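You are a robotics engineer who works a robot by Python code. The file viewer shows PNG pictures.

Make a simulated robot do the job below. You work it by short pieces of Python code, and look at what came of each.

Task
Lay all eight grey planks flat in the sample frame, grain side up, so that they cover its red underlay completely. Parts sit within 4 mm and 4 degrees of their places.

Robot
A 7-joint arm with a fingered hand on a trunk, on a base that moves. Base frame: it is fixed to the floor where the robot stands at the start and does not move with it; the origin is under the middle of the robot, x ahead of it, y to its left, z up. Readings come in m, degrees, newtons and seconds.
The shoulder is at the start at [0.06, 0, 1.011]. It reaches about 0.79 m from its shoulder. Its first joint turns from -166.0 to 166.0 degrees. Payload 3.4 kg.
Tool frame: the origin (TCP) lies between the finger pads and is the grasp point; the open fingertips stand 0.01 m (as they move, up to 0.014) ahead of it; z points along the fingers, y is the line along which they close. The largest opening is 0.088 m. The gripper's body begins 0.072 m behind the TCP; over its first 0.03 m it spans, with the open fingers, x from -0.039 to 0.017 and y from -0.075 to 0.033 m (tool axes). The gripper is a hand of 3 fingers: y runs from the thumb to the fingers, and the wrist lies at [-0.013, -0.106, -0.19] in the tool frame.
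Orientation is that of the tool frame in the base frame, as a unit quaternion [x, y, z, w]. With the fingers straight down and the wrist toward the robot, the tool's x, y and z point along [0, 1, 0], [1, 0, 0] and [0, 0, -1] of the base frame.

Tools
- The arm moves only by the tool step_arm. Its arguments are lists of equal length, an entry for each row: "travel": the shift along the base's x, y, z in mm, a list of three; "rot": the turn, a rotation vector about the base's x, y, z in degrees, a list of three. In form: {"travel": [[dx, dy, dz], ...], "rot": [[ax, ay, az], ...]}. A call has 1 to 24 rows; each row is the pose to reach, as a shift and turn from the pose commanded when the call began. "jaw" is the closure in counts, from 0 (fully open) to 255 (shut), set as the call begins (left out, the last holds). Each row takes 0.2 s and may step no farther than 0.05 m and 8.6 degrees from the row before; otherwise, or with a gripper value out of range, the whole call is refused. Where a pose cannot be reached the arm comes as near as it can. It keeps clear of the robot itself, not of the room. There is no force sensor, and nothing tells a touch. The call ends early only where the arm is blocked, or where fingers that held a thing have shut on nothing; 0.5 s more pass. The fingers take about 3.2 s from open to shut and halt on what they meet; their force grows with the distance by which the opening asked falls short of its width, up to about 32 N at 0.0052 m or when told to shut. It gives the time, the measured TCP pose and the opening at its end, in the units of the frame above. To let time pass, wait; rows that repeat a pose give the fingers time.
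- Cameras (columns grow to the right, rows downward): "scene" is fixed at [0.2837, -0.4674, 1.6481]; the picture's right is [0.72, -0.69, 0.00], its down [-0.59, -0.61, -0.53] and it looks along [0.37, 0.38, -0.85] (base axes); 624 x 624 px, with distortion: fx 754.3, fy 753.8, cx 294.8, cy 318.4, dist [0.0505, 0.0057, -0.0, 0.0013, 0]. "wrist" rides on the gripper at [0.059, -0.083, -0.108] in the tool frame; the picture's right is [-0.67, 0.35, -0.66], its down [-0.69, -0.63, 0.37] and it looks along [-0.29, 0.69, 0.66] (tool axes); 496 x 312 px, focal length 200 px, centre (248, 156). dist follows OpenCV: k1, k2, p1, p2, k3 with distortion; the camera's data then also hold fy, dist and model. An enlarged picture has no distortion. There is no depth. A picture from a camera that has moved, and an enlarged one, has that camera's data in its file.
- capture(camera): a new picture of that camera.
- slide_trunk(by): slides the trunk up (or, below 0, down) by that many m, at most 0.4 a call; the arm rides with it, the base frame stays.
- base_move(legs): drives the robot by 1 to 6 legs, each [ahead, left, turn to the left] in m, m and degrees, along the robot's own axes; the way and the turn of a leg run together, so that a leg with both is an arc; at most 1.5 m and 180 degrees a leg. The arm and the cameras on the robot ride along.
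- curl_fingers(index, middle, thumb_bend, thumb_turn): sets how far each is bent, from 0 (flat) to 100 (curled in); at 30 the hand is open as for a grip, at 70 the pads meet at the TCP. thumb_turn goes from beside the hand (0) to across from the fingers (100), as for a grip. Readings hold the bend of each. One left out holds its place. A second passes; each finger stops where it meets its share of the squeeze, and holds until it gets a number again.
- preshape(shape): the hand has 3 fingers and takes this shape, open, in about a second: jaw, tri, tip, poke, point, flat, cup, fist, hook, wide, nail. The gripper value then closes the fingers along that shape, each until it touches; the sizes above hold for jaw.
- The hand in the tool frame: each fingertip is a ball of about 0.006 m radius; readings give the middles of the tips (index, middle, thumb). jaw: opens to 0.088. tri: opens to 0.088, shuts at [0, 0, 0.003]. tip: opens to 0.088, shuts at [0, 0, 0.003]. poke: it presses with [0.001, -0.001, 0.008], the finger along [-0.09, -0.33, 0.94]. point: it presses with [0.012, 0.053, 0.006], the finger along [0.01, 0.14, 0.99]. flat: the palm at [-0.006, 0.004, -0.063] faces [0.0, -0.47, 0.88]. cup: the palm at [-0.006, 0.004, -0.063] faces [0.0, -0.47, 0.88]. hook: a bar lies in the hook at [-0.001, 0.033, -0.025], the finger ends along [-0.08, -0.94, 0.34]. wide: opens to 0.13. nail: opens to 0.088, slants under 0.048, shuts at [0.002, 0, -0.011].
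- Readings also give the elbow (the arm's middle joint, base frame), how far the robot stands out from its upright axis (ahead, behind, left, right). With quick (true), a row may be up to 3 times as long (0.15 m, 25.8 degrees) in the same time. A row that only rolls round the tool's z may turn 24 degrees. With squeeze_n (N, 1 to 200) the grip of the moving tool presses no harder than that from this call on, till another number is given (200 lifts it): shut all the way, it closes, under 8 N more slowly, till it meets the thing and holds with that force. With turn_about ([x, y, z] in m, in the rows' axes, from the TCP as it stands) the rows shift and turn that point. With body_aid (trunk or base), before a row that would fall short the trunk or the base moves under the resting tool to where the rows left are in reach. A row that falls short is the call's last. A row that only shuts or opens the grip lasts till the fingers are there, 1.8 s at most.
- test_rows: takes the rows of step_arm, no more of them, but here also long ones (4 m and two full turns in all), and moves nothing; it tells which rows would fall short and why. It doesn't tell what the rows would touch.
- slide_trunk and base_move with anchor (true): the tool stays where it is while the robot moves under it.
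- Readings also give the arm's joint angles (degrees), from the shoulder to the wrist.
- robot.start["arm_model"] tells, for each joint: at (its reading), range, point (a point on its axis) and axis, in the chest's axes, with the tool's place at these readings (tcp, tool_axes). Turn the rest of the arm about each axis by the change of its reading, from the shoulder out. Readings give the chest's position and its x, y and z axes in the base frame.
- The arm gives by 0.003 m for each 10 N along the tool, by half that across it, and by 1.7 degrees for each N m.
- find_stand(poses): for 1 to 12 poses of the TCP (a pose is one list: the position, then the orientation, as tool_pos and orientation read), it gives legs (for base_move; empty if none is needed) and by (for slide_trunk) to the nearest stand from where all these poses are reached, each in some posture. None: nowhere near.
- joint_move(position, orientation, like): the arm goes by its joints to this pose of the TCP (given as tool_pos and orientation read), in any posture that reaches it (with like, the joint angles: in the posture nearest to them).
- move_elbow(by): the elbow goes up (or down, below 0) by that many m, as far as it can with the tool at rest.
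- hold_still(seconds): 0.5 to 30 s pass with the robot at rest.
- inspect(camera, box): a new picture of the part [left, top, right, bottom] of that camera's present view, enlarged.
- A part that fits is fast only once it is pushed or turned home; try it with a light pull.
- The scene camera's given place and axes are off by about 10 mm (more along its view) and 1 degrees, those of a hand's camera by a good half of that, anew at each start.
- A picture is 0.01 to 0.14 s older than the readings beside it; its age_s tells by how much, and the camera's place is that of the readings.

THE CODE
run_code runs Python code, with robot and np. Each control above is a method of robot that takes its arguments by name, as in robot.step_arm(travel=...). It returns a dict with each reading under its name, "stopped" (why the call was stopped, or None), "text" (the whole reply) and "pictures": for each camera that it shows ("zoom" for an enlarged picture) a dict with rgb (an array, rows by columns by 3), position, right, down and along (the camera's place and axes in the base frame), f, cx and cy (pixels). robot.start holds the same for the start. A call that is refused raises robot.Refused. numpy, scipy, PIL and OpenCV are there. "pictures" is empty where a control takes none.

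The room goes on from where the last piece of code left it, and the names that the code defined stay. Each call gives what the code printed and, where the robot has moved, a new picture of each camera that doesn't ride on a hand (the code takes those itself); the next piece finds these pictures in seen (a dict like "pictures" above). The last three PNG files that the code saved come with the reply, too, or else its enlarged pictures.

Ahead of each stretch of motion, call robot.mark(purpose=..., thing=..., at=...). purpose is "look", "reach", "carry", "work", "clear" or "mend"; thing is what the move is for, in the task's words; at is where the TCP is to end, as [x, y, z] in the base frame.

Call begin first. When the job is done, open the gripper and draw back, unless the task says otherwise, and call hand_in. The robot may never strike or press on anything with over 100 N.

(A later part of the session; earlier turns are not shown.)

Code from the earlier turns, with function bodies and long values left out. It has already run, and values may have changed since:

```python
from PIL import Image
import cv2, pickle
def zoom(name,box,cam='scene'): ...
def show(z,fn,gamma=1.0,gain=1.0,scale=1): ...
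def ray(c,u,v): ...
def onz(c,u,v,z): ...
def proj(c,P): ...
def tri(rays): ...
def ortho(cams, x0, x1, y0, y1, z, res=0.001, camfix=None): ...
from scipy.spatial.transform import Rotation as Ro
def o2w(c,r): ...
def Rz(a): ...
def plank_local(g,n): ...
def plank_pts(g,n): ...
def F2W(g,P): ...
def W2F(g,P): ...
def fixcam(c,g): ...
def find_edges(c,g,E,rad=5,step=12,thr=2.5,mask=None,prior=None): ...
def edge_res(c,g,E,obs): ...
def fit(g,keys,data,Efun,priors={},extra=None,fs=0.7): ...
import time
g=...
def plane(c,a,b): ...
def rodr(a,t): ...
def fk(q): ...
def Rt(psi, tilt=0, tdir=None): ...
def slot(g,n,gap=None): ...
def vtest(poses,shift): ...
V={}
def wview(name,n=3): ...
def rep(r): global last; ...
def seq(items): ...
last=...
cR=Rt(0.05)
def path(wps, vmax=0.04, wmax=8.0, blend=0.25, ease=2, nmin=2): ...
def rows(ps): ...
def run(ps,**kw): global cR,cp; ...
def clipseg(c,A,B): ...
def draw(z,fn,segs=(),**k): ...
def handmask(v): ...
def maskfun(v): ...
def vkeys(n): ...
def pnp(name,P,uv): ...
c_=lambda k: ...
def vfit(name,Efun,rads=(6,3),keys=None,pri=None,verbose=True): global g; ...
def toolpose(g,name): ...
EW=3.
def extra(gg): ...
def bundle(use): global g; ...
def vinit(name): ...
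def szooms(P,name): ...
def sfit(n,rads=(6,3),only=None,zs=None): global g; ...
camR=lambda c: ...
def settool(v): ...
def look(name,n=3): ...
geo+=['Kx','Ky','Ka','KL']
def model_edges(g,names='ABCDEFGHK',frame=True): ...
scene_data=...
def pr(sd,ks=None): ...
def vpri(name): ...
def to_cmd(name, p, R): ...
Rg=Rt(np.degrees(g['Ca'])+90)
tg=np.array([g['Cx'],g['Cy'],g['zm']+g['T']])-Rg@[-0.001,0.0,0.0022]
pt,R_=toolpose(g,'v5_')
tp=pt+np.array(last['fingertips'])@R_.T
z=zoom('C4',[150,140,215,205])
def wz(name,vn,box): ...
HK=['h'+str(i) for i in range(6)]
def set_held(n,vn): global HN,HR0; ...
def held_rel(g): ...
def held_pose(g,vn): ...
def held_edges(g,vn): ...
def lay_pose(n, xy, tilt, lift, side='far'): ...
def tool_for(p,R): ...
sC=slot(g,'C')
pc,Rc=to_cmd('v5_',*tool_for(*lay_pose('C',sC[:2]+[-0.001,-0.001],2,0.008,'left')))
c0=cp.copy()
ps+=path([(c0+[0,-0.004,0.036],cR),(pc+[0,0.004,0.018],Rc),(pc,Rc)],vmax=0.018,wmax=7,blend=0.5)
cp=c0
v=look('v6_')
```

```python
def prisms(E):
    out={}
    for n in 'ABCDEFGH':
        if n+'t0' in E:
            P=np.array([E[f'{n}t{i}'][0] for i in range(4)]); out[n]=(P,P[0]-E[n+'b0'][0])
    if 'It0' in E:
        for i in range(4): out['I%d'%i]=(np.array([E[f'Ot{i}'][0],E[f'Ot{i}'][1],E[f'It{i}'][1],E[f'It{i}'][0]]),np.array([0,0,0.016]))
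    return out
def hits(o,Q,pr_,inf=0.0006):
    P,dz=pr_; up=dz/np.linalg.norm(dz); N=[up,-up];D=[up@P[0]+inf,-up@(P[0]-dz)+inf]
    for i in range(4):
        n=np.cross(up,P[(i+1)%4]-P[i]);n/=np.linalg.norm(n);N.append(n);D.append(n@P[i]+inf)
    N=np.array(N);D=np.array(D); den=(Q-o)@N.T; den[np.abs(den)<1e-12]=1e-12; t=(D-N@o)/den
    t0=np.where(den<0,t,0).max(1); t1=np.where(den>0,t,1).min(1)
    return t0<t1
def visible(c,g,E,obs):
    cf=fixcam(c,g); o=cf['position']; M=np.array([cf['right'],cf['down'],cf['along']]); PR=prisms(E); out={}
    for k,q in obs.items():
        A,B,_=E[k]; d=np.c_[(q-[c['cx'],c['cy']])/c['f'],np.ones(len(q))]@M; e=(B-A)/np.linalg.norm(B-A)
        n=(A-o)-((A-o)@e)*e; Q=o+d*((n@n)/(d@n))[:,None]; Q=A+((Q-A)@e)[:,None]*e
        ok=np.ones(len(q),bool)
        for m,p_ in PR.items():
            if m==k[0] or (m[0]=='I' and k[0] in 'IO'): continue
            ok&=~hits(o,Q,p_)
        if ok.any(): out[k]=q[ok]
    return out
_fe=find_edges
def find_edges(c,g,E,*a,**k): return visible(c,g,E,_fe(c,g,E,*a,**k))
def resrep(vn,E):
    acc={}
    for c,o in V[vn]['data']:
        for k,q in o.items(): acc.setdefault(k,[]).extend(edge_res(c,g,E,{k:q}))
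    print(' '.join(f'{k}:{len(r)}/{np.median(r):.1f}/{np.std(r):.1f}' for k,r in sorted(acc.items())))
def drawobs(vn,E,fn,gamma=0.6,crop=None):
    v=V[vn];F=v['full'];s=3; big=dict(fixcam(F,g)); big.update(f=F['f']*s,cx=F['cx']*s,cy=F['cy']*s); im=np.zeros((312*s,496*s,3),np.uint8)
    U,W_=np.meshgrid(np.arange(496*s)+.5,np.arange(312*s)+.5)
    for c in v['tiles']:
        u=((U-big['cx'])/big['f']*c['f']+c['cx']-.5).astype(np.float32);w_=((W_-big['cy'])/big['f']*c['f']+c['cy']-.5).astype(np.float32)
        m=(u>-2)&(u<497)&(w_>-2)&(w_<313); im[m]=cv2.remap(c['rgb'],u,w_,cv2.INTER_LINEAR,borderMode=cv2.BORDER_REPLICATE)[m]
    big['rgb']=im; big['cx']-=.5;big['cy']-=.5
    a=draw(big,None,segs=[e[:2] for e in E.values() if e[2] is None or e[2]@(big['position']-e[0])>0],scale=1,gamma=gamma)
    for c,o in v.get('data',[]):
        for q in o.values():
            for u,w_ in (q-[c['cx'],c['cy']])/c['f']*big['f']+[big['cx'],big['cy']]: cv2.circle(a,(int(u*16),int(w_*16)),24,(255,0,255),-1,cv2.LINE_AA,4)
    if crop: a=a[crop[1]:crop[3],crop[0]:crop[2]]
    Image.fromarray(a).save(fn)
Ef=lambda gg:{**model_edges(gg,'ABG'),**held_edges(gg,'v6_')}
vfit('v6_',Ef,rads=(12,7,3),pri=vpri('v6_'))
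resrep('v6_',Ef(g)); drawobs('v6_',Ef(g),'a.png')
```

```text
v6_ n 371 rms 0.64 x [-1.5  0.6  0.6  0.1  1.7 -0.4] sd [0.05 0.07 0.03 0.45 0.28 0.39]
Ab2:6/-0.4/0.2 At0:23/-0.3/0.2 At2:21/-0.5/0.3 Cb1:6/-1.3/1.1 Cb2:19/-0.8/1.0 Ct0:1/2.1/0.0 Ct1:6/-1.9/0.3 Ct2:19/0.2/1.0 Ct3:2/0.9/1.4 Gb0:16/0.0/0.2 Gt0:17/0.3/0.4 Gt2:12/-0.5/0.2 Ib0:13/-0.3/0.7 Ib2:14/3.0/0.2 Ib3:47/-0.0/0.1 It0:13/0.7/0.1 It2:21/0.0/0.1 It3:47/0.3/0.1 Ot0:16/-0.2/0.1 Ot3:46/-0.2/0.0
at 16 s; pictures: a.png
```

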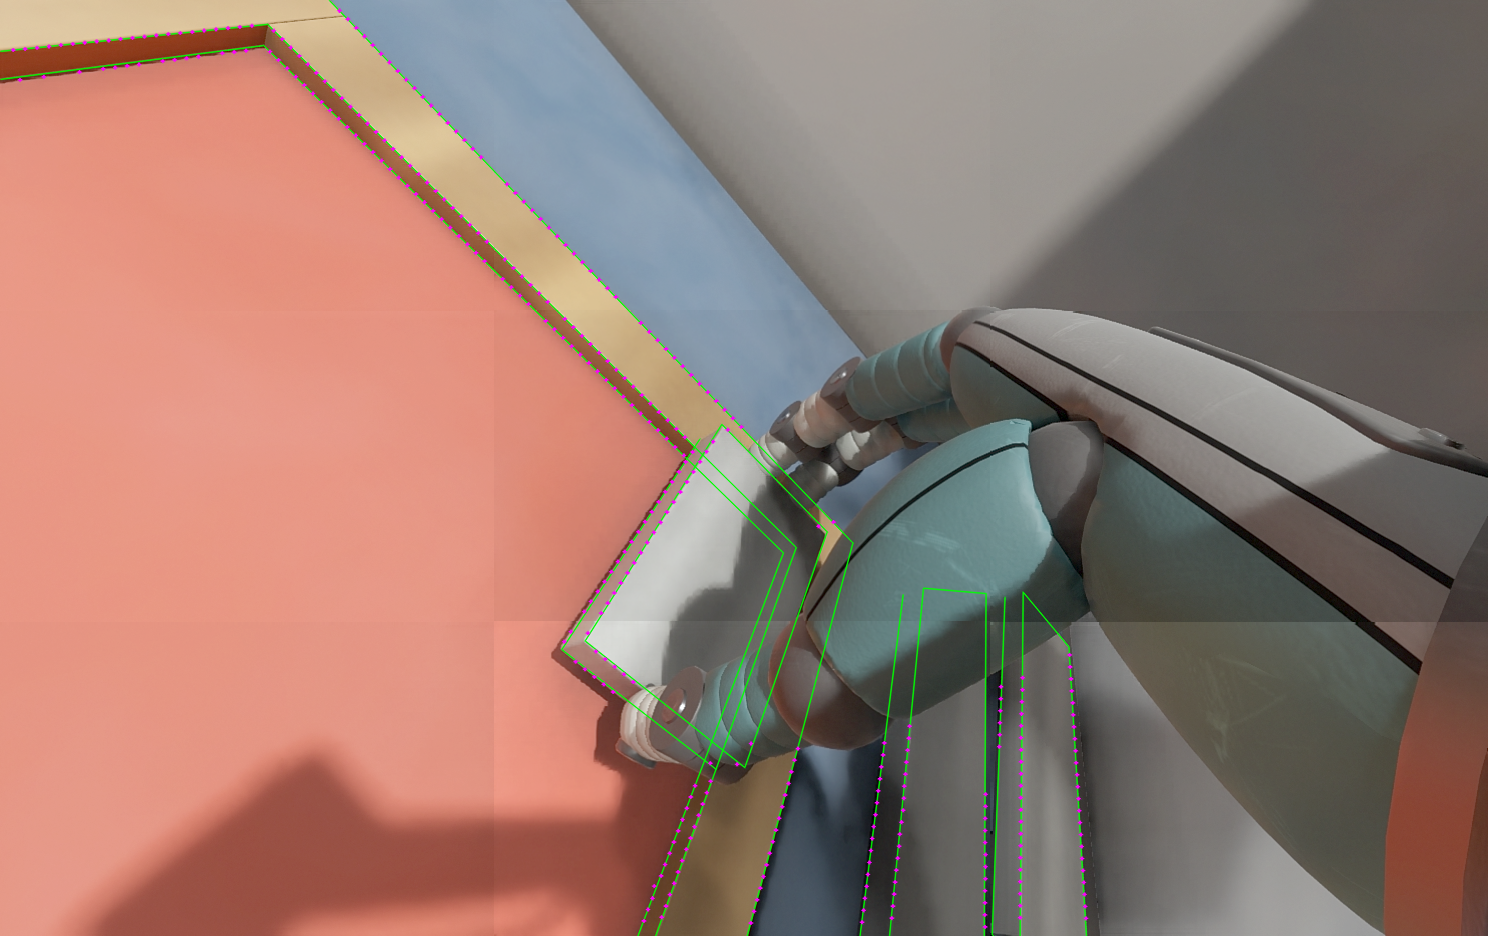

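```python
hsave=held_rel(g)
for n in ('v3_',):
    vfit(n,lambda gg:model_edges(gg,'AG'),rads=(6,3),pri=vpri(n))
for n in ('v2_','v3_','v4_','v5_','v6_'):
    V[n]['data']=[d for d in [(c,{k:q for k,q in o.items() if k[0]!='C' and k!='Ib2'}) for c,o in V[n]['data']] if d[1]]
scene_data=scene_data[:-1]; geo=[k for k in geo if k[0]!='C']
BV=['v0_','v1_','v2_','v3_','v4_','v5_','v6_']; t0=time.time(); sd=bundle(BV); print(time.time()-t0); g['CL']=g['KL']
pr(sd,[k for k in sd if k[0]!='v'])
for n in BV[1:]:
    pt,R_=toolpose(g,n); print(n,'true-cmd',((pt-V[n]['cp'])*1000).round(2),Ro.from_matrix(R_@V[n]['cR'].T).as_rotvec(degrees=True).round(2))
print('slack across',g['H']-4*g['W'],[g['Lb']-g['k']*slot(g,a)[0]-g[a+'L']-g[b+'L'] for a,b in ['DF','BG','AH','CE']])
def hreport(vn):
    p,R=held_pose(g,vn); Rf=Rz(g['fa']).T@R
    P=W2F(g,(plank_local(g,HN)-[0,0,g['T']])@R.T+p)-[0,0,g['hU']]
    print('held: centre-slot',((W2F(g,p)-slot(g,HN))*1000).round(2),'yaw,pitch(y),roll(x)',Ro.from_matrix(Rf).as_euler('ZYX',degrees=True).round(2),'\n bottom corners',(P*1000).round(1).tolist())
    pt,R_=toolpose(g,vn); print(' tips',((W2F(g,pt+np.array(V[vn]['rd']['fingertips'])@R_.T)-[0,0,g['hU']])*1000).round(1).tolist(),'true-cmd',((pt-V[vn]['cp'])*1000).round(2),Ro.from_matrix(R_@V[vn]['cR'].T).as_rotvec(degrees=True).round(2))
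def hfit(vn,names,rads=(8,5,3),hs=(0.002,0.03),drop=('Ib2',)):
    Ef=lambda gg:{k:e for k,e in {**model_edges(gg,names),**held_edges(gg,vn)}.items() if k not in drop}
    pri=vpri(vn); pri.update({k:(g[k],hs[i//3]/EW) for i,k in enumerate(HK)})
    vfit(vn,Ef,rads=rads,keys=vkeys(vn)+HK,pri=pri); resrep(vn,Ef(g)); hreport(vn); return Ef(g)
E=hfit('v6_','ABG',rads=(5,3))
```

```text
v3_ n 153 rms 0.31 x [-0.   0.   0.   0.1 -0.2 -0.2] sd [0.19 0.08 0.12 0.47 0.42 0.44]
rms 0.3859464692602225 9
9.399651288986206
T 9.7 | hU 10.47 | W 44.31 | k 666.91 | H 180.78 | Lb 331.32 | rim 21.54 | Lo 373.97 | fx 546.03 | fy 128.77 | fa -1.38 | Ax 889.96 | Ay 145.03 | Aa -3.42 | AL 149.48 | Bx 795.0 | By -62.7 | Ba 0.63 | BL 99.28 | Dx 661.6 | Dy -316.51 | Da -87.68 | DL 189.22 | Ex 885.06 | Ey -60.01 | Ea 176.61 | EL 154.25 | Fx 880.65 | Fy -244.91 | Fa -1.34 | FL 124.19 | Gx 820.34 | Gy 87.55 | Ga -178.55 | GL 184.38 | Hx 790.46 | Hy -252.52 | Ha 178.68 | HL 104.73 | Kx 642.85 | Ky 221.27 | Ka -46.81 | KL 69.39 | zm 772.62 | hF 16.04 | s0 8.9 | s3 0.11 | w0 -4.56 | w3 -0.03 | c0 0.76 | s1 -6.73 | s4 0.32 | w1 1.02 | w4 0.56 | c1 -0.27 | s2 -1.45 | s5 -0.08 | w2 4.93 | w5 0.34 | c2 0.16 | 
v1_ true-cmd [-0.06 -0.22 -0.2 ] [-0.04 -0.05  0.08]
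v2_ true-cmd [1.57 0.08 0.67] [-0.15 -0.1   0.25]
v3_ true-cmd [ 1.34 -0.64  0.94] [-0.1   0.18  0.07]
v4_ true-cmd [ 0.76 -0.15 -0.51] [0.06 0.15 0.25]
v5_ true-cmd [ 0.6  -0.15 -0.07] [-0.21  0.03 -0.05]
v6_ true-cmd [ 0.56 -0.64  0.19] [-0.13  0.01  0.07]
slack across 0.0035623500543390807 [np.float64(0.0026686723709730686), np.float64(0.00239345334388405), np.float64(0.0018191794254652227), np.float64(0.0023665967703628)]
v6_ n 365 rms 0.39 x [-0.9  0.3  0.2  0.1  1.  -0.4 -1.1 -1.   3.1 -6.9 21.2 11.9] sd [0.05 0.07 0.03 0.45 0.28 0.39 0.12 0.21 0.35 4.87 5.12 2.42]
Ab2:6/-0.4/0.2 At0:23/-0.3/0.2 At2:21/-0.6/0.3 Cb1:5/0.1/0.0 Cb2:19/-0.1/0.1 Ct0:2/1.1/0.2 Ct1:7/-0.0/0.4 Ct2:20/0.1/0.1 Ct3:3/-0.1/0.1 Gb0:16/-0.1/0.1 Gt0:17/0.3/0.4 Gt2:9/-0.6/0.2 Ib0:13/-0.3/0.7 Ib3:47/0.0/0.1 It0:13/0.4/0.2 It2:22/0.1/0.1 It3:47/0.3/0.1 Ot0:16/-0.3/0.1 Ot3:47/-0.2/0.0
held: centre-slot [-1.4  -1.83  9.41] yaw,pitch(y),roll(x) [-0.46  1.21  2.5 ] 
 bottom corners [[178.8, -2.4, 10.5], [178.2, -71.7, 7.4], [133.9, -71.3, 8.4], [134.5, -2.0, 11.4]]
 tips [[150.2, 1.3, 20.6], [164.6, 3.5, 20.3], [155.9, -75.2, 18.3]] true-cmd [ 0.56 -0.63  0.2 ] [-0.16  0.01  0.07]
at 16 s; pictures: none, as the robot has not moved
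```

```python
xy=[g['H']-0.0005-g['W']/2,-0.0006-g['CL']/2]
p1=to_cmd('v6_',*tool_for(*lay_pose('C',np.array(xy)-[0.0007,0.0008],2,0.002,'left')))
p2=to_cmd('v6_',*tool_for(*lay_pose('C',xy,2,0.0006,'left')))
run(path([p1,p2],vmax=0.004))
v=look('v7_')
def vinit(name,ref):
    pt,R_=toolpose(g,ref); r=V[ref]; c=V[name]['full']; p=V[name]['cp']+pt-r['cp']; R=R_@r['cR'].T@V[name]['cR']
    g.update(zip(vkeys(name),np.concatenate([0.6*(p-c['tp']),0.15*Ro.from_matrix(R@c['tR'].T).as_rotvec()])))
vinit('v7_','v6_'); E=hfit('v7_','ABG'); drawobs('v7_',E,'a.png',crop=(400,300,1100,936))
```

```text
t 17.4 stopped None pos [0.7017, 0.0889, 0.7988] rot [89.1  -1.5   1.48] w 0.0671 
 q [32.4, 61.0, 56.1, 89.8, -12.3, 41.8, -78.8] elbow [0.4721, -0.1781, 1.121] chest [0.1959, -0.0736, 1.0106] 
 tips [[0.0051, 0.0379, 0.0042], [-0.0092, 0.0398, 0.0034], [-0.0004, -0.0389, 0.0026]]
 read-cmd mm [ 0.1 -1.9  1.3] deg [-0.15  0.09 -0.03]
v7_ cam-cmd [-1.09 -1.06  0.21] [-0.15  0.13  0.15]
v7_ n 341 rms 0.39 x [ 0.1  0.9  0.3  0.1  0.9 -0.4 -1.  -1.5  3.2 -8.5 21.2  9.3] sd [0.1  0.13 0.1  0.46 0.33 0.42 0.14 0.24 0.46 7.2  5.63 2.89]
Ab2:22/0.2/0.3 At0:23/-0.4/0.4 At2:22/-0.3/0.4 Cb1:6/-0.1/0.8 Cb2:19/-0.1/0.5 Ct1:1/-1.5/0.0 Ct2:20/-0.0/0.0 Ct3:3/-0.2/0.5 Gb0:16/0.0/0.2 Gt0:18/0.0/0.5 Ib0:13/-0.1/0.2 Ib3:46/0.0/0.1 It0:14/0.6/0.7 It3:47/0.3/0.1 Ot0:16/-0.1/0.1 Ot3:43/-0.2/0.1
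held: centre-slot [-1.41 -0.31  2.06] yaw,pitch(y),roll(x) [0.21 0.17 2.09] 
 bottom corners [[178.5, -0.6, 3.3], [178.8, -70.0, 0.7], [134.4, -70.1, 0.9], [134.2, -0.8, 3.4]]
 tips [[150.0, 3.6, 11.7], [164.2, 5.6, 12.9], [156.3, -73.2, 11.4]] true-cmd [-1.   -0.18  0.56] [-0.15  0.18  0.13]
at 17 s; pictures: scene, a.png
```

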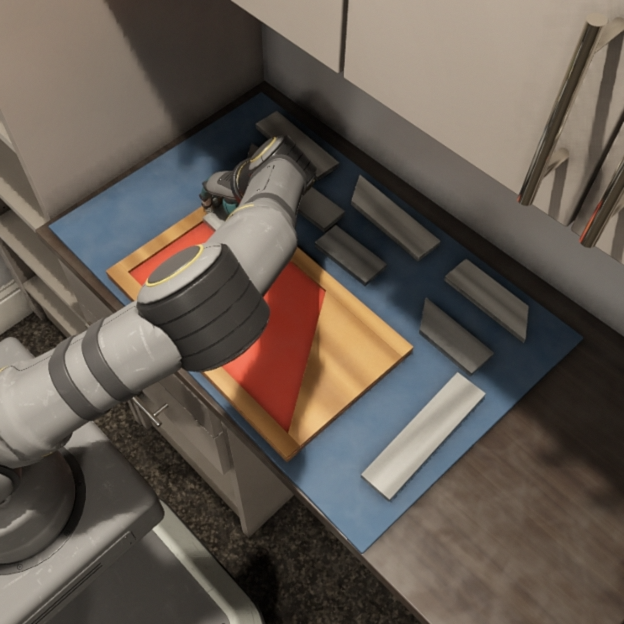

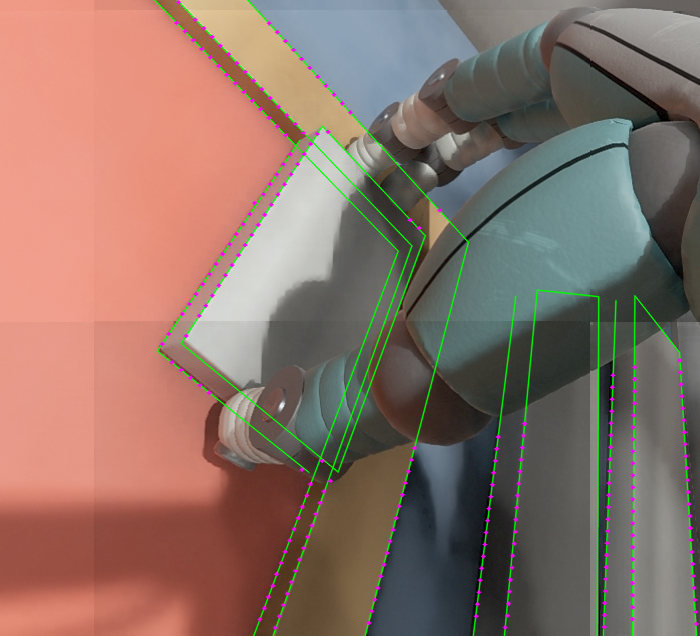

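```python
run([(cp+[0.0016,0.0,-0.0002],cR)])
v=look('v8_'); vinit('v8_','v7_'); E=hfit('v8_','ABG',hs=(0.0005,0.008))
```

```text
t 18.1 stopped None pos [0.7031, 0.0908, 0.7989] rot [89.1  -1.5   1.36] w 0.0678 
 q [32.1, 61.2, 55.9, 89.2, -12.3, 42.0, -78.8] elbow [0.4739, -0.176, 1.1188] chest [0.1958, -0.0735, 1.0106] 
 tips [[0.0051, 0.0379, 0.0042], [-0.0092, 0.0398, 0.0034], [0.0006, -0.0382, 0.0034]]
 read-cmd mm [-0.1 -0.   1.6] deg [-0.27  0.09 -0.03]
v8_ cam-cmd [-0.25  0.83  0.23] [-0.25  0.08  0.11]
v8_ n 341 rms 0.32 x [-0.3 -0.2 -0.3  0.2  0.2 -0.5 -0.8 -1.3  3.2 -8.9 21.6 10.9] sd [0.1  0.13 0.1  0.46 0.33 0.42 0.06 0.1  0.14 2.42 2.46 1.72]
Ab2:22/-0.0/0.2 At0:23/-0.2/0.3 At2:22/-0.5/0.2 Cb1:6/0.5/1.0 Cb2:19/-0.0/0.6 Ct1:2/-1.6/0.4 Ct2:20/0.0/0.1 Ct3:3/-0.2/0.2 Gb0:17/-0.0/0.2 Gt0:17/-0.0/0.5 Ib0:14/-0.5/0.2 Ib3:46/-0.1/0.2 It0:13/0.3/0.1 It3:45/0.1/0.1 Ot0:16/-0.2/0.1 Ot3:44/-0.1/0.1
held: centre-slot [0.47 0.69 1.24] yaw,pitch(y),roll(x) [0.07 0.11 2.03] 
 bottom corners [[180.5, 0.3, 2.4], [180.6, -69.0, -0.0], [136.3, -69.1, 0.1], [136.2, 0.2, 2.5]]
 tips [[152.1, 4.4, 10.8], [166.3, 6.4, 12.0], [157.3, -71.6, 9.8]] true-cmd [-0.54  0.63 -0.09] [-0.23  0.09  0.08]
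at 18 s; pictures: scene, 180_zoom.png, 181_zoom.png, 182_zoom.png
```

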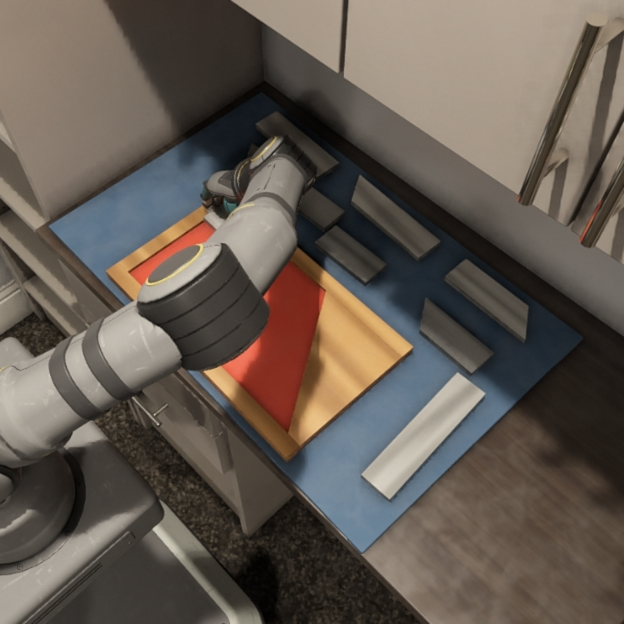

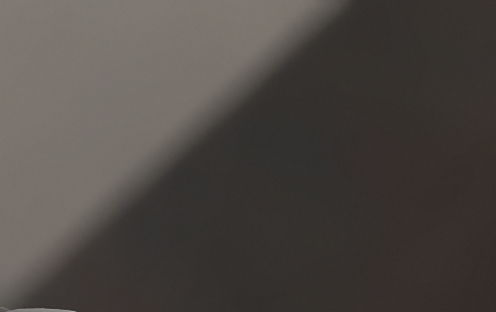

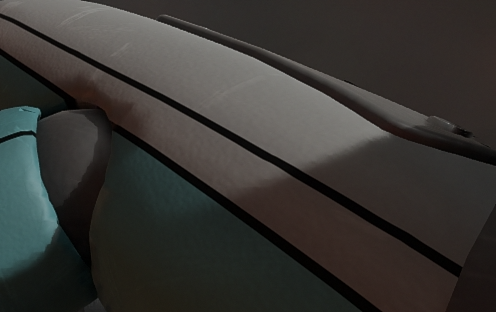

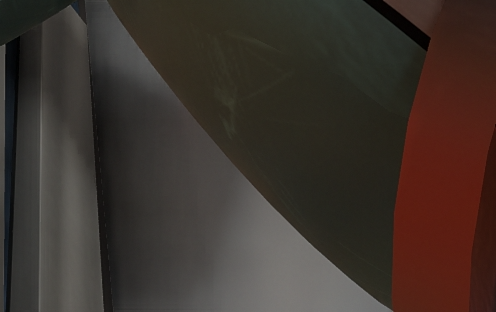

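```python
def laid(n,vn):
    p,R=held_pose(g,vn); g[n+'x'],g[n+'y']=p[:2]; g[n+'a']=np.arctan2(-R[0,1],R[1,1]); g[n+'in']=True
def grasp_pose(n,psi,dz):
    R=Rt(psi); return np.array([g[n+'x'],g[n+'y'],g['zm']+g['T']])-R@[-0.0015,-0.0005,dz],R
OFF=np.array([0.0005,-0.0002,0.0002])
laid('C','v8_')
robot.mark(purpose='clear',thing='shortest grey plank',at=[float(x) for x in cp+[0.004,-0.003,0.025]])
run([(cp,cR),(cp+[0,0,0.005],cR),(cp+[0,0,0.014],cR),(cp+[0.004,-0.003,0.025],Rz(-0.04)@cR)],jaw=32)
pg,Rg=grasp_pose('E',np.degrees(g['Ea'])-180,0.014)
robot.mark(purpose='reach',thing='slanted grey plank of the far row',at=[float(x) for x in pg-[0,0,0.012]])
run(path([(pg+[-0.006,0.004,0.025],Rg),(pg-OFF,Rg)],vmax=0.03,blend=0.5),jaw=88)
v=look('v9_')
def pfit(vn,n,names):
    Ef=lambda gg:{k:e for k,e in model_edges(gg,names).items() if k!='Ib2'}
    vfit(vn,Ef,rads=(10,6,3),pri=vpri(vn)); resrep(vn,Ef(g))
    pt,R_=toolpose(g,vn); print('true-cmd',((pt-V[vn]['cp'])*1000).round(2),Ro.from_matrix(R_@V[vn]['cR'].T).as_rotvec(degrees=True).round(2),n,'in tool',((plank_pts(g,n)-pt)@R_*1000).round(1).tolist()); return Ef(g)
E=pfit('v9_','E','ABCEFGH'); drawobs('v9_',E,'a.png')
```

```text
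t 20.2 stopped None pos [0.7059, 0.0893, 0.8235] rot [87.04 -1.76  1.45] w 0.0767 
 q [33.2, 57.9, 57.3, 89.8, -10.9, 42.8, -76.5] elbow [0.4645, -0.1721, 1.1318] chest [0.1962, -0.0735, 1.0105] 
 tips [[0.0046, 0.0445, 0.0035], [-0.0087, 0.0453, 0.0031], [0.0003, -0.0455, 0.0026]]
 read-cmd mm [-1.3  1.5  1.2] deg [-0.13 -0.11  0.2 ]
t 23.5 stopped None pos [0.8867, -0.0575, 0.7968] rot [-3.32 -0.16 -0.  ] w 0.0589 
 q [-2.9, 58.2, -3.4, 63.3, -1.1, 21.5, 6.4] elbow [0.4963, -0.0637, 1.1183] chest [0.1964, -0.0733, 1.0106] 
 tips [[0.0044, 0.0345, 0.0041], [-0.009, 0.0352, 0.0026], [0.0002, -0.0355, 0.0034]]
 read-cmd mm [1.5 0.8 0.7] deg [-0.   -0.16  0.06]
v9_ cam-cmd [ 0.39  1.7  -0.52] [-0.   -0.14  0.2 ]
v9_ n 346 rms 0.53 x [ 1.  -1.4  0.2 -0.3 -0.2 -0.7] sd [0.02 0.02 0.04 0.26 0.46 0.22]
Ab1:20/0.3/0.1 Ab2:5/0.6/0.1 At0:15/0.1/0.1 At1:21/-0.4/0.8 At2:4/-0.1/0.1 Bt0:26/-0.4/0.1 Bt3:14/-0.2/0.5 Eb0:31/-0.0/0.4 Et0:31/0.2/0.3 Et1:15/-0.5/0.1 Et2:33/0.2/0.1 Et3:9/-0.3/0.0 Fb3:11/0.0/0.1 Ft0:16/-0.0/0.1 Ft1:3/-0.5/0.1 Ft2:1/-0.5/0.0 Ft3:6/-0.8/0.2 Gt0:13/-1.0/0.1 Gt2:37/0.1/0.1 Gt3:29/-0.0/0.2
true-cmd [ 1.34  0.3  -0.32] [-0.02 -0.15  0.16] E in tool [[-79.1, -23.7, 13.4], [60.4, -23.3, 13.4], [89.8, 21.1, 13.5], [-79.2, 20.6, 13.6]]
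at 24 s; pictures: scene, a.png
```

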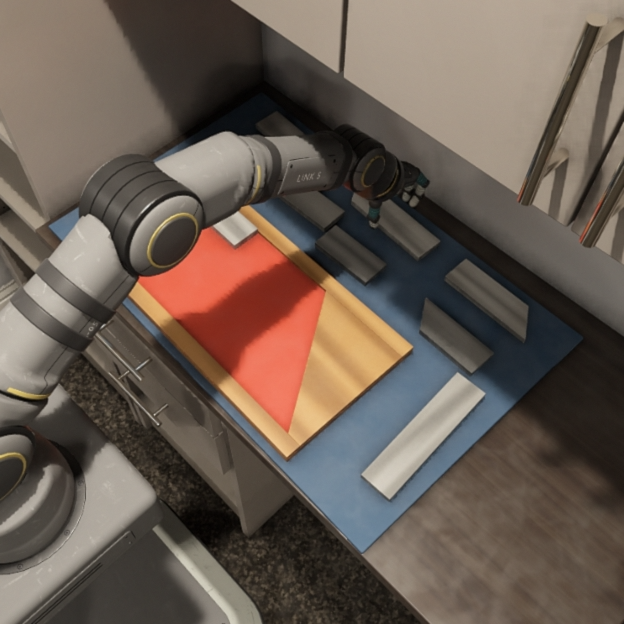

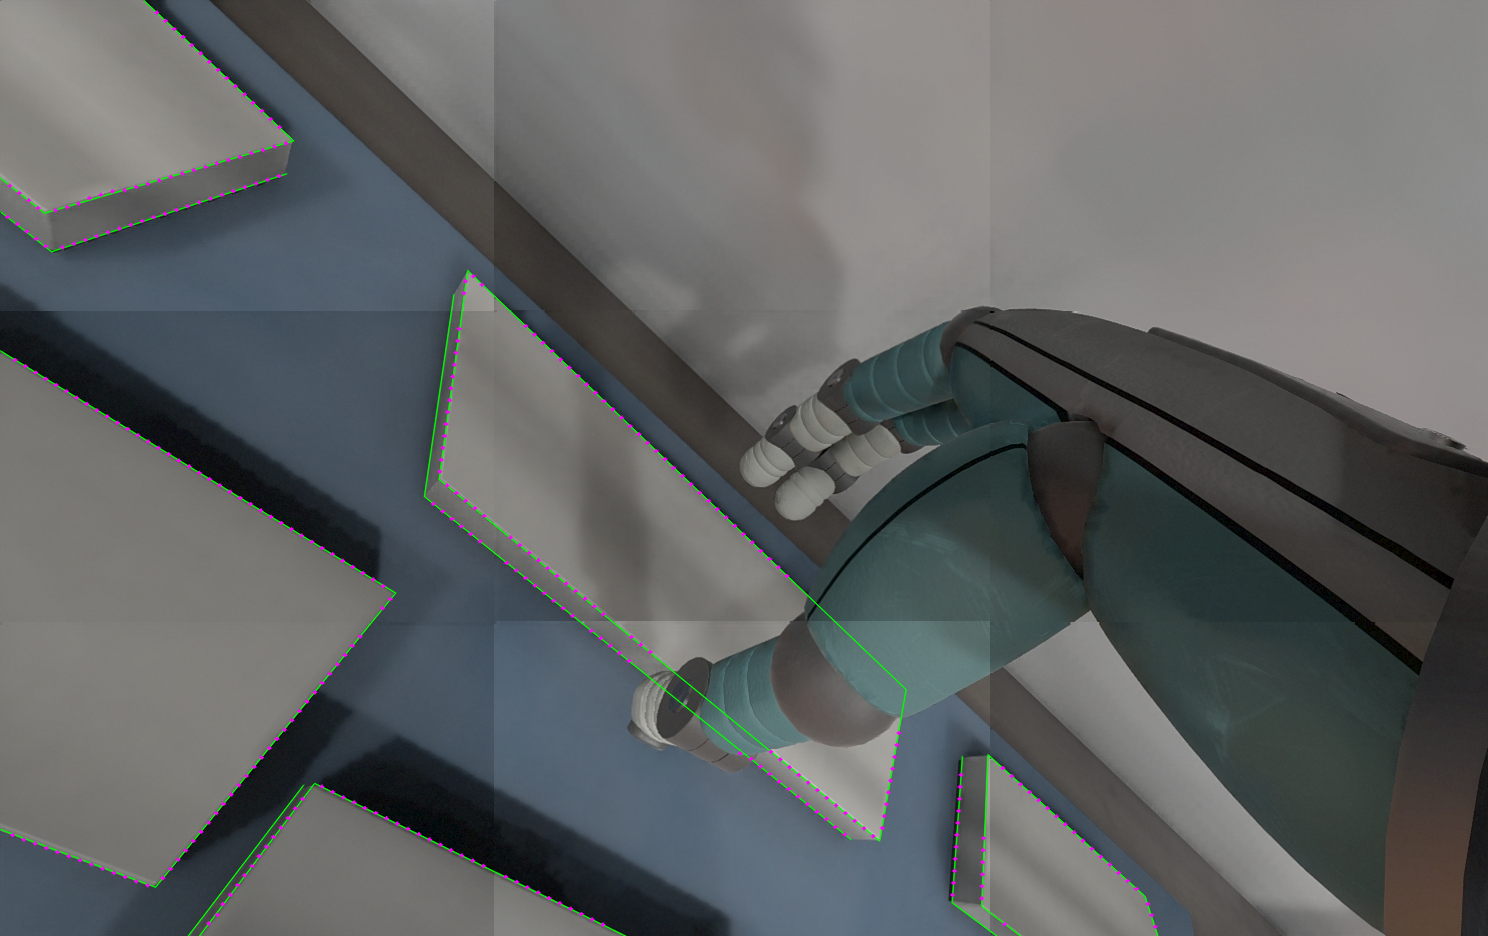

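```python
def where(ns):
    for n in ns: print(n,'off slot mm',((W2F(g,[g[n+'x'],g[n+'y'],0])-slot(g,n))[:2]*1000).round(2),'yaw',np.degrees((g[n+'a']-g['fa']+np.pi)%(2*np.pi)-np.pi).round(2),'corners',(W2F(g,plank_pts(g,n))[:,:2]*1000).round(1).tolist())
sfit('C',only=('t1','b1','t2','b2','t0'),rads=(4,2.5)); where('C')
def cmd_mix(vn,p,R,a=0.5):
    pt,R_=toolpose(g,vn); v=V[vn]
    return p-(a*(pt-v['cp'])+(1-a)*OFF), Ro.from_rotvec(-0.7*Ro.from_matrix(R_@v['cR'].T).as_rotvec()).as_matrix()@R
def grip(n,psi,vn,vn2,names,dz=0.0014,sq=10):
    run(path([cmd_mix(vn,*grasp_pose(n,psi,dz))],vmax=0.008))
    run([(cp,cR)],jaw=255,squeeze_n=sq)
    look(vn2); vinit(vn2,vn)
    Ef=lambda gg:{k:e for k,e in model_edges(gg,names).items() if k!='Ib2'}
    vfit(vn2,Ef,rads=(10,6,3),keys=vkeys(vn2)+[n+k for k in 'xya'],pri=vpri(vn2)); resrep(vn2,Ef(g))
    pt,R_=toolpose(g,vn2); print(n,'in tool',((plank_pts(g,n)-pt)@R_*1000).round(1).tolist(),'true-cmd',((pt-cp)*1000).round(2))
    set_held(n,vn2); drawobs(vn2,Ef(g),'a.png')
grip('E',np.degrees(g['Ea'])-180,'v9_','v10_','ABEFGH')
```

```text
Traceback (most recent call last):
  File "code18", line 15, in sfit
    data=[d for d in [(c,find_edges(c,g,Ef(g),rad,step=8,thr=2)) for c in zs] if d[1]]
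                         ~~~~~~~~~~^^^^^^^^^^^^^^^^^^^^^^^^^^^^
  File "code25", line 29, in find_edges
    def find_edges(c,g,E,*a,**k): return visible(c,g,E,_fe(c,g,E,*a,**k))
                                         ~~~~~~~^^^^^^^^^^^^^^^^^^^^^^^^^
  File "code25", line 18, in visible
    cf=fixcam(c,g); o=cf['position']; M=np.array([cf['right'],cf['down'],cf['along']]); PR=prisms(E); out={}
                                                                                           ~~~~~~^^^
  File "code25", line 6, in prisms
    P=np.array([E[f'{n}t{i}'][0] for i in range(4)]); out[n]=(P,P[0]-E[n+'b0'][0])
                ~^^^^^^^^^^^^
KeyError: 'Ct3'
at 24 s; pictures: 200_zoom.png
```

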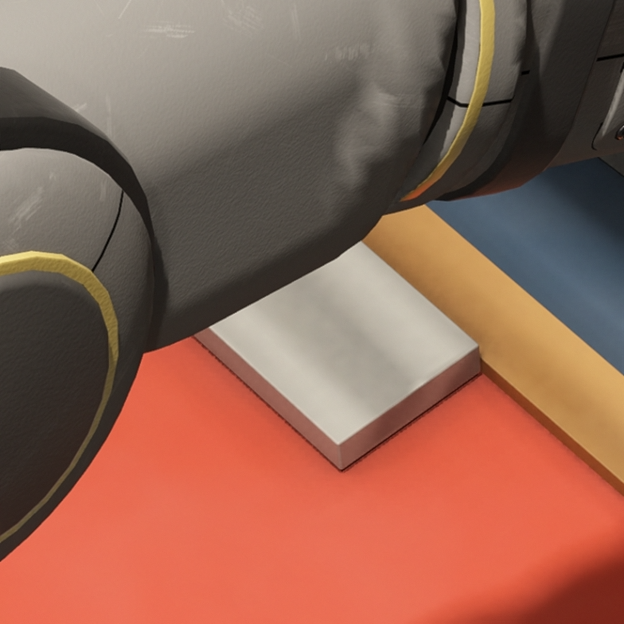

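```python
def armmask(c,C):
    p,R,pts,_=fk(np.array(last['joint angles'])); o=np.array(last['chest position']); cf=fixcam(c,g); m=np.zeros(len(C),bool)
    ch=[pts[1],pts[3],pts[4],pts[5],pts[6],p+R@[0,0,-0.06]]; rs=[0.06,0.07,0.05,0.05,0.045,0.03]
    for i in range(5):
        for t in np.linspace(0,1,12):
            q=o+ch[i]*(1-t)+ch[i+1]*t; r_=(rs[i]*(1-t)+rs[i+1]*t)*c['f']/((q-cf['position'])@cf['along'])
            m|=np.linalg.norm(C-proj(cf,q),axis=1)<r_*0.85
    return m
def sfit(n,rads=(6,3),zs=None,fn=None):
    global g
    zs=zs or szooms(plank_pts(g,n),'s'+n); old=np.array([g[n+k] for k in 'xya'])
    others=''.join(m for m in 'ABCDEFGH' if g.get(m+'in') and m!=n)
    for rad in rads:
        E=model_edges(g,n+others)
        data=[d for d in [(c,{k:q for k,q in find_edges(c,g,E,rad,step=8,thr=2,mask=armmask).items() if k[0]==n}) for c in zs] if d[1]]
        if not data: print(n,'hidden');return zs
        g,sd,s=fit(g,[n+k for k in 'xya'],data,lambda gg:model_edges(gg,n,False),fs=max(0.7,rad/4),priors={n+k:(old[i],[0.002,0.002,0.02][i]) for i,k in enumerate('xya')})
    d=s.x-old; print('sfit',n,'change',(d[:2]*1000).round(2),np.degrees(d[2]).round(2),'n',len(s.fun),'rms',np.sqrt(np.mean(s.fun**2)).round(2),sorted({k for c,o in data for k in o}))
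    return zs
sfit('C',rads=(4,2.5)); where('C'); sfit('E')
def cmd_mix(vn,p,R,a=0.5):
    pt,R_=toolpose(g,vn); v=V[vn]
    return p-(a*(pt-v['cp'])+(1-a)*OFF), Ro.from_rotvec(-0.7*Ro.from_matrix(R_@v['cR'].T).as_rotvec()).as_matrix()@R
def grip(n,psi,vn,vn2,names,dz=0.0014,sq=10):
    run(path([cmd_mix(vn,*grasp_pose(n,psi,dz))],vmax=0.008))
    run([(cp,cR)],jaw=255,squeeze_n=sq)
    look(vn2); vinit(vn2,vn)
    Ef=lambda gg:{k:e for k,e in model_edges(gg,names).items() if k!='Ib2'}
    vfit(vn2,Ef,rads=(10,6,3),keys=vkeys(vn2)+[n+k for k in 'xya'],pri=vpri(vn2)); resrep(vn2,Ef(g))
    pt,R_=toolpose(g,vn2); print(n,'in tool',((plank_pts(g,n)-pt)@R_*1000).round(1).tolist(),'true-cmd',((pt-cp)*1000).round(2))
    set_held(n,vn2); drawobs(vn2,Ef(g),'a.png')
grip('E',np.degrees(g['Ea'])-180,'v9_','v10_','ABEFGH')
```

```text
sfit C change [0.79 0.33] -0.3 n 80 rms 0.16 ['Cb1', 'Cb2', 'Ct0', 'Ct1', 'Ct2']
C off slot mm [1.25 1.04] yaw -0.22 corners [[181.5, 0.2], [181.2, -69.2], [136.9, -69.0], [137.2, 0.4]]
sfit E change [0.03 0.02] -0.02 n 329 rms 0.36 ['Eb0', 'Eb3', 'Et0', 'Et1', 'Et2', 'Et3']
t 24.8 stopped None pos [0.8861, -0.0583, 0.7855] rot [-3.32 -0.16 -0.  ] w 0.0589 
 q [-2.8, 59.5, -3.3, 63.3, -1.1, 20.2, 6.3] elbow [0.4961, -0.0618, 1.1116] chest [0.1964, -0.0734, 1.0105] 
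 tips [[0.0044, 0.0345, 0.0041], [-0.009, 0.0352, 0.0026], [0.0002, -0.0355, 0.0034]]
 read-cmd mm [1.3 0.3 1.7] deg [-0.02 -0.27  0.19]
t 26.4 stopped None pos [0.8861, -0.0584, 0.7855] rot [-3.24 -0.16 -0.  ] w 0.039 
 q [-2.8, 59.5, -3.3, 63.3, -1.1, 20.2, 6.3] elbow [0.4961, -0.0618, 1.1116] chest [0.1964, -0.0734, 1.0105] 
 tips [[0.0048, 0.0251, 0.0031], [-0.0092, 0.0252, 0.0037], [-0.0004, -0.0269, 0.0024]]
 read-cmd mm [1.3 0.2 1.7] deg [-0.02 -0.27  0.28]
v10_ cam-cmd [1.46 0.01 0.07] [ 0.   -0.36  0.3 ]
v10_ n 348 rms 0.44 x [  -0.4   -0.7    0.    -0.6   -0.1    0.3  884.2  -59.8 3078. ] sd [0.02 0.02 0.04 0.28 0.46 0.26 0.04 0.06 0.67]
Ab1:21/0.4/0.1 Ab2:3/1.1/0.0 At0:10/-0.5/0.2 At1:22/-0.9/0.9 At2:2/0.2/0.1 Bt0:28/-0.4/0.1 Bt3:15/-0.6/0.8 Eb0:34/-0.1/0.3 Et0:36/0.2/0.5 Et1:16/-0.1/0.2 Et2:26/0.0/0.2 Et3:10/-0.6/0.1 Fb2:2/-0.1/0.1 Ft0:17/0.0/0.1 Ft1:3/-0.3/0.0 Ft2:3/-0.7/0.1 Ft3:12/-1.2/0.2 Gt0:13/-0.5/0.2 Gt2:38/0.2/0.1 Gt3:31/-0.2/0.2
E in tool [[-77.6, -24.3, 1.5], [61.9, -23.3, 1.5], [91.1, 21.3, 1.7], [-77.9, 20.0, 1.7]] true-cmd [ 1.06 -0.67  0.12]
at 26 s; pictures: scene, a.png
```

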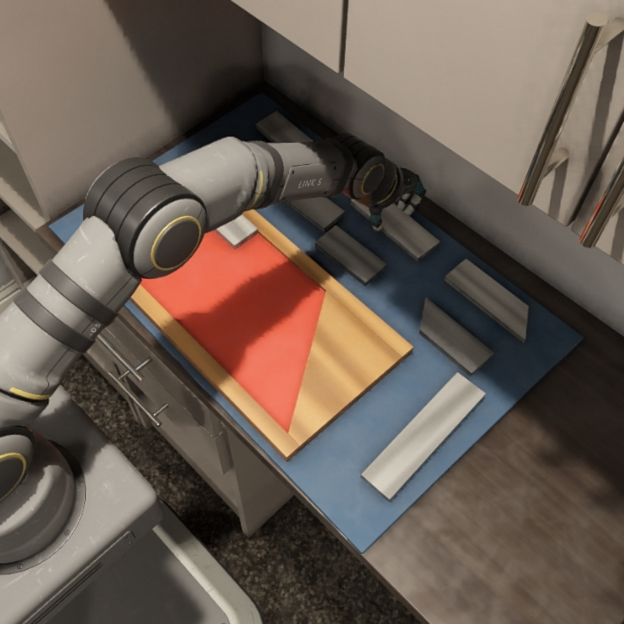

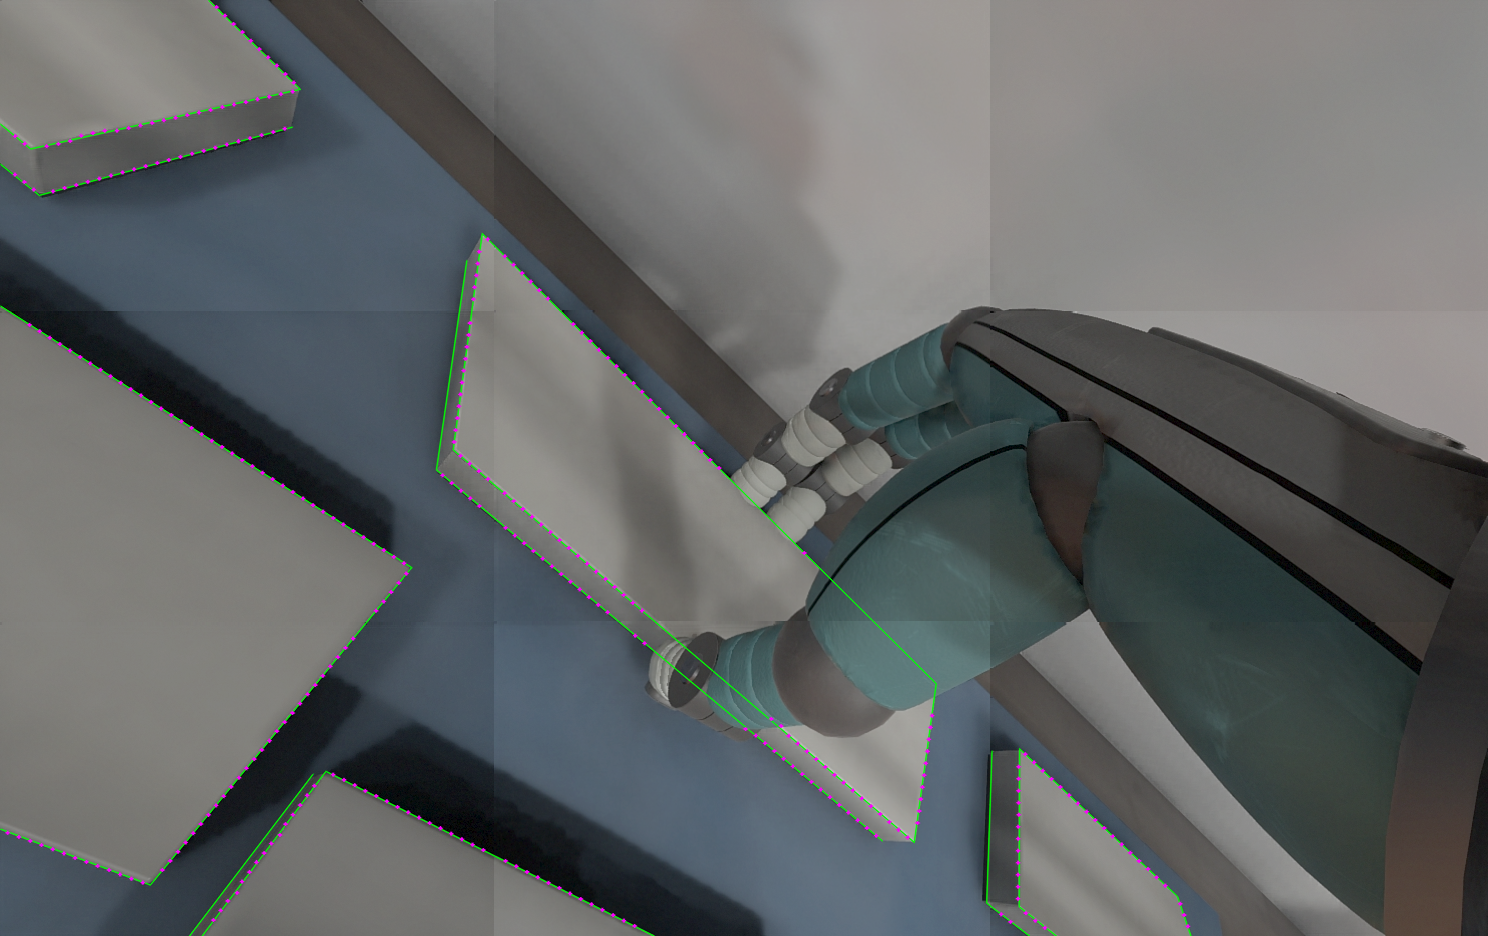

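```python
def psi_of(R): return np.degrees(np.arctan2(R[1,1],R[0,1]))
def carry(n,xy,tilt,lift,thing,via=None,h=0.042):
    global cp
    pc,Rc=tool_for(*lay_pose(n,xy,tilt,lift)); pc=pc-OFF
    robot.mark(purpose='carry',thing=thing,at=[float(x) for x in pc-[0,0,lift]])
    ps=[(cp+[0,0,z],cR) for z in (0.003,0.010,0.019)]
    c0=cp.copy(); d=pc-c0; d[2]=0; top=c0[2]+h
    wp=[(np.r_[(c0+0.03*d)[:2],top-0.006],cR)]
    if via is not None: wp.append((np.r_[(c0+0.55*d)[:2],top+0.006],Rt(via)))
    wp+=[(np.r_[(pc-0.02*d)[:2],max(top-0.002,pc[2]+0.008)],Rc),(pc,Rc)]
    cp=ps[-1][0]; ps+=path(wp,vmax=0.024,wmax=8.4,blend=0.5,ease=1.6); cp=c0
    if len(ps)>24: run(ps[:len(ps)-24]); ps=ps[-24:]
    run(ps)
carry('E',slot(g,'E')[:2]+[-0.003,-0.001],5.5,0.014,'slanted grey plank of the far row',via=88)
v=look('v11_'); E=hfit('v11_','ABCFGH',rads=(12,7,4,3)); drawobs('v11_',E,'a.png')
```

```text
t 27.7 stopped None pos [0.8815, -0.0581, 0.8123] rot [-3.32 -0.16 -0.  ] w 0.0382 
 q [-2.9, 55.1, -3.3, 65.6, -1.1, 22.2, 6.2] elbow [0.4909, -0.0639, 1.1312] chest [0.1964, -0.0734, 1.0105] 
 tips [[0.0053, 0.0257, 0.0037], [-0.0092, 0.0252, 0.0037], [-0.0004, -0.0269, 0.0024]]
 read-cmd mm [-0.  -0.1 -0.1] deg [-0.02 -0.27  0.19]
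t 33.0 stopped None pos [0.6951, -0.0237, 0.8099] rot [178.86  -5.35  -0.05] w 0.0379 
 q [18.1, 67.8, 50.4, 60.1, -34.4, 99.4, -153.2] elbow [0.5025, -0.1256, 1.0892] chest [0.1964, -0.0734, 1.0107] 
 tips [[0.0053, 0.0257, 0.0037], [-0.0092, 0.0252, 0.0037], [-0.0004, -0.0269, 0.0024]]
 read-cmd mm [ 1.1  0.6 -0.2] deg [ 0.09 -0.11 -0.19]
v11_ cam-cmd [ 0.96  0.12 -0.53] [-0.02 -0.19 -0.28]
v11_ n 480 rms 0.64 x [-1.5  0.4  0.3 -0.   1.3  1.1 -0.9 -2.   1.3 22.3 11.2 -6.9] sd [0.02 0.05 0.07 0.33 0.4  0.27 0.09 0.1  0.14 3.24 2.38 1.68]
Bt2:44/2.6/0.7 Cb1:2/1.6/0.1 Ct0:8/0.1/0.0 Ct1:2/2.4/0.1 Ct3:3/-2.5/0.0 Eb0:33/-0.5/0.6 Eb1:16/-0.4/0.4 Et0:33/0.5/0.5 Et1:16/0.5/0.5 Et2:26/-0.0/0.4 Et3:10/0.1/0.7 Ib3:11/0.2/0.0 It0:45/-0.2/0.6 It1:39/-0.0/0.5 It2:35/0.2/0.2 It3:12/0.4/0.1 Ot0:76/0.2/0.3 Ot2:34/0.0/0.2 Ot3:23/-0.3/0.1
held: centre-slot [-4.67 -0.02 16.  ] yaw,pitch(y),roll(x) [ 0.2  -6.9  -0.69] 
 bottom corners [[176.2, -70.9, 17.8], [176.5, -210.4, 19.5], [132.6, -240.1, 14.5], [132.3, -71.1, 12.5]]
 tips [[125.9, -154.4, 20.7], [126.3, -139.9, 20.8], [178.1, -148.4, 26.9]] true-cmd [-0.53  0.5  -0.19] [-0.02 -0.12 -0.21]
at 33 s; pictures: scene, a.png
```

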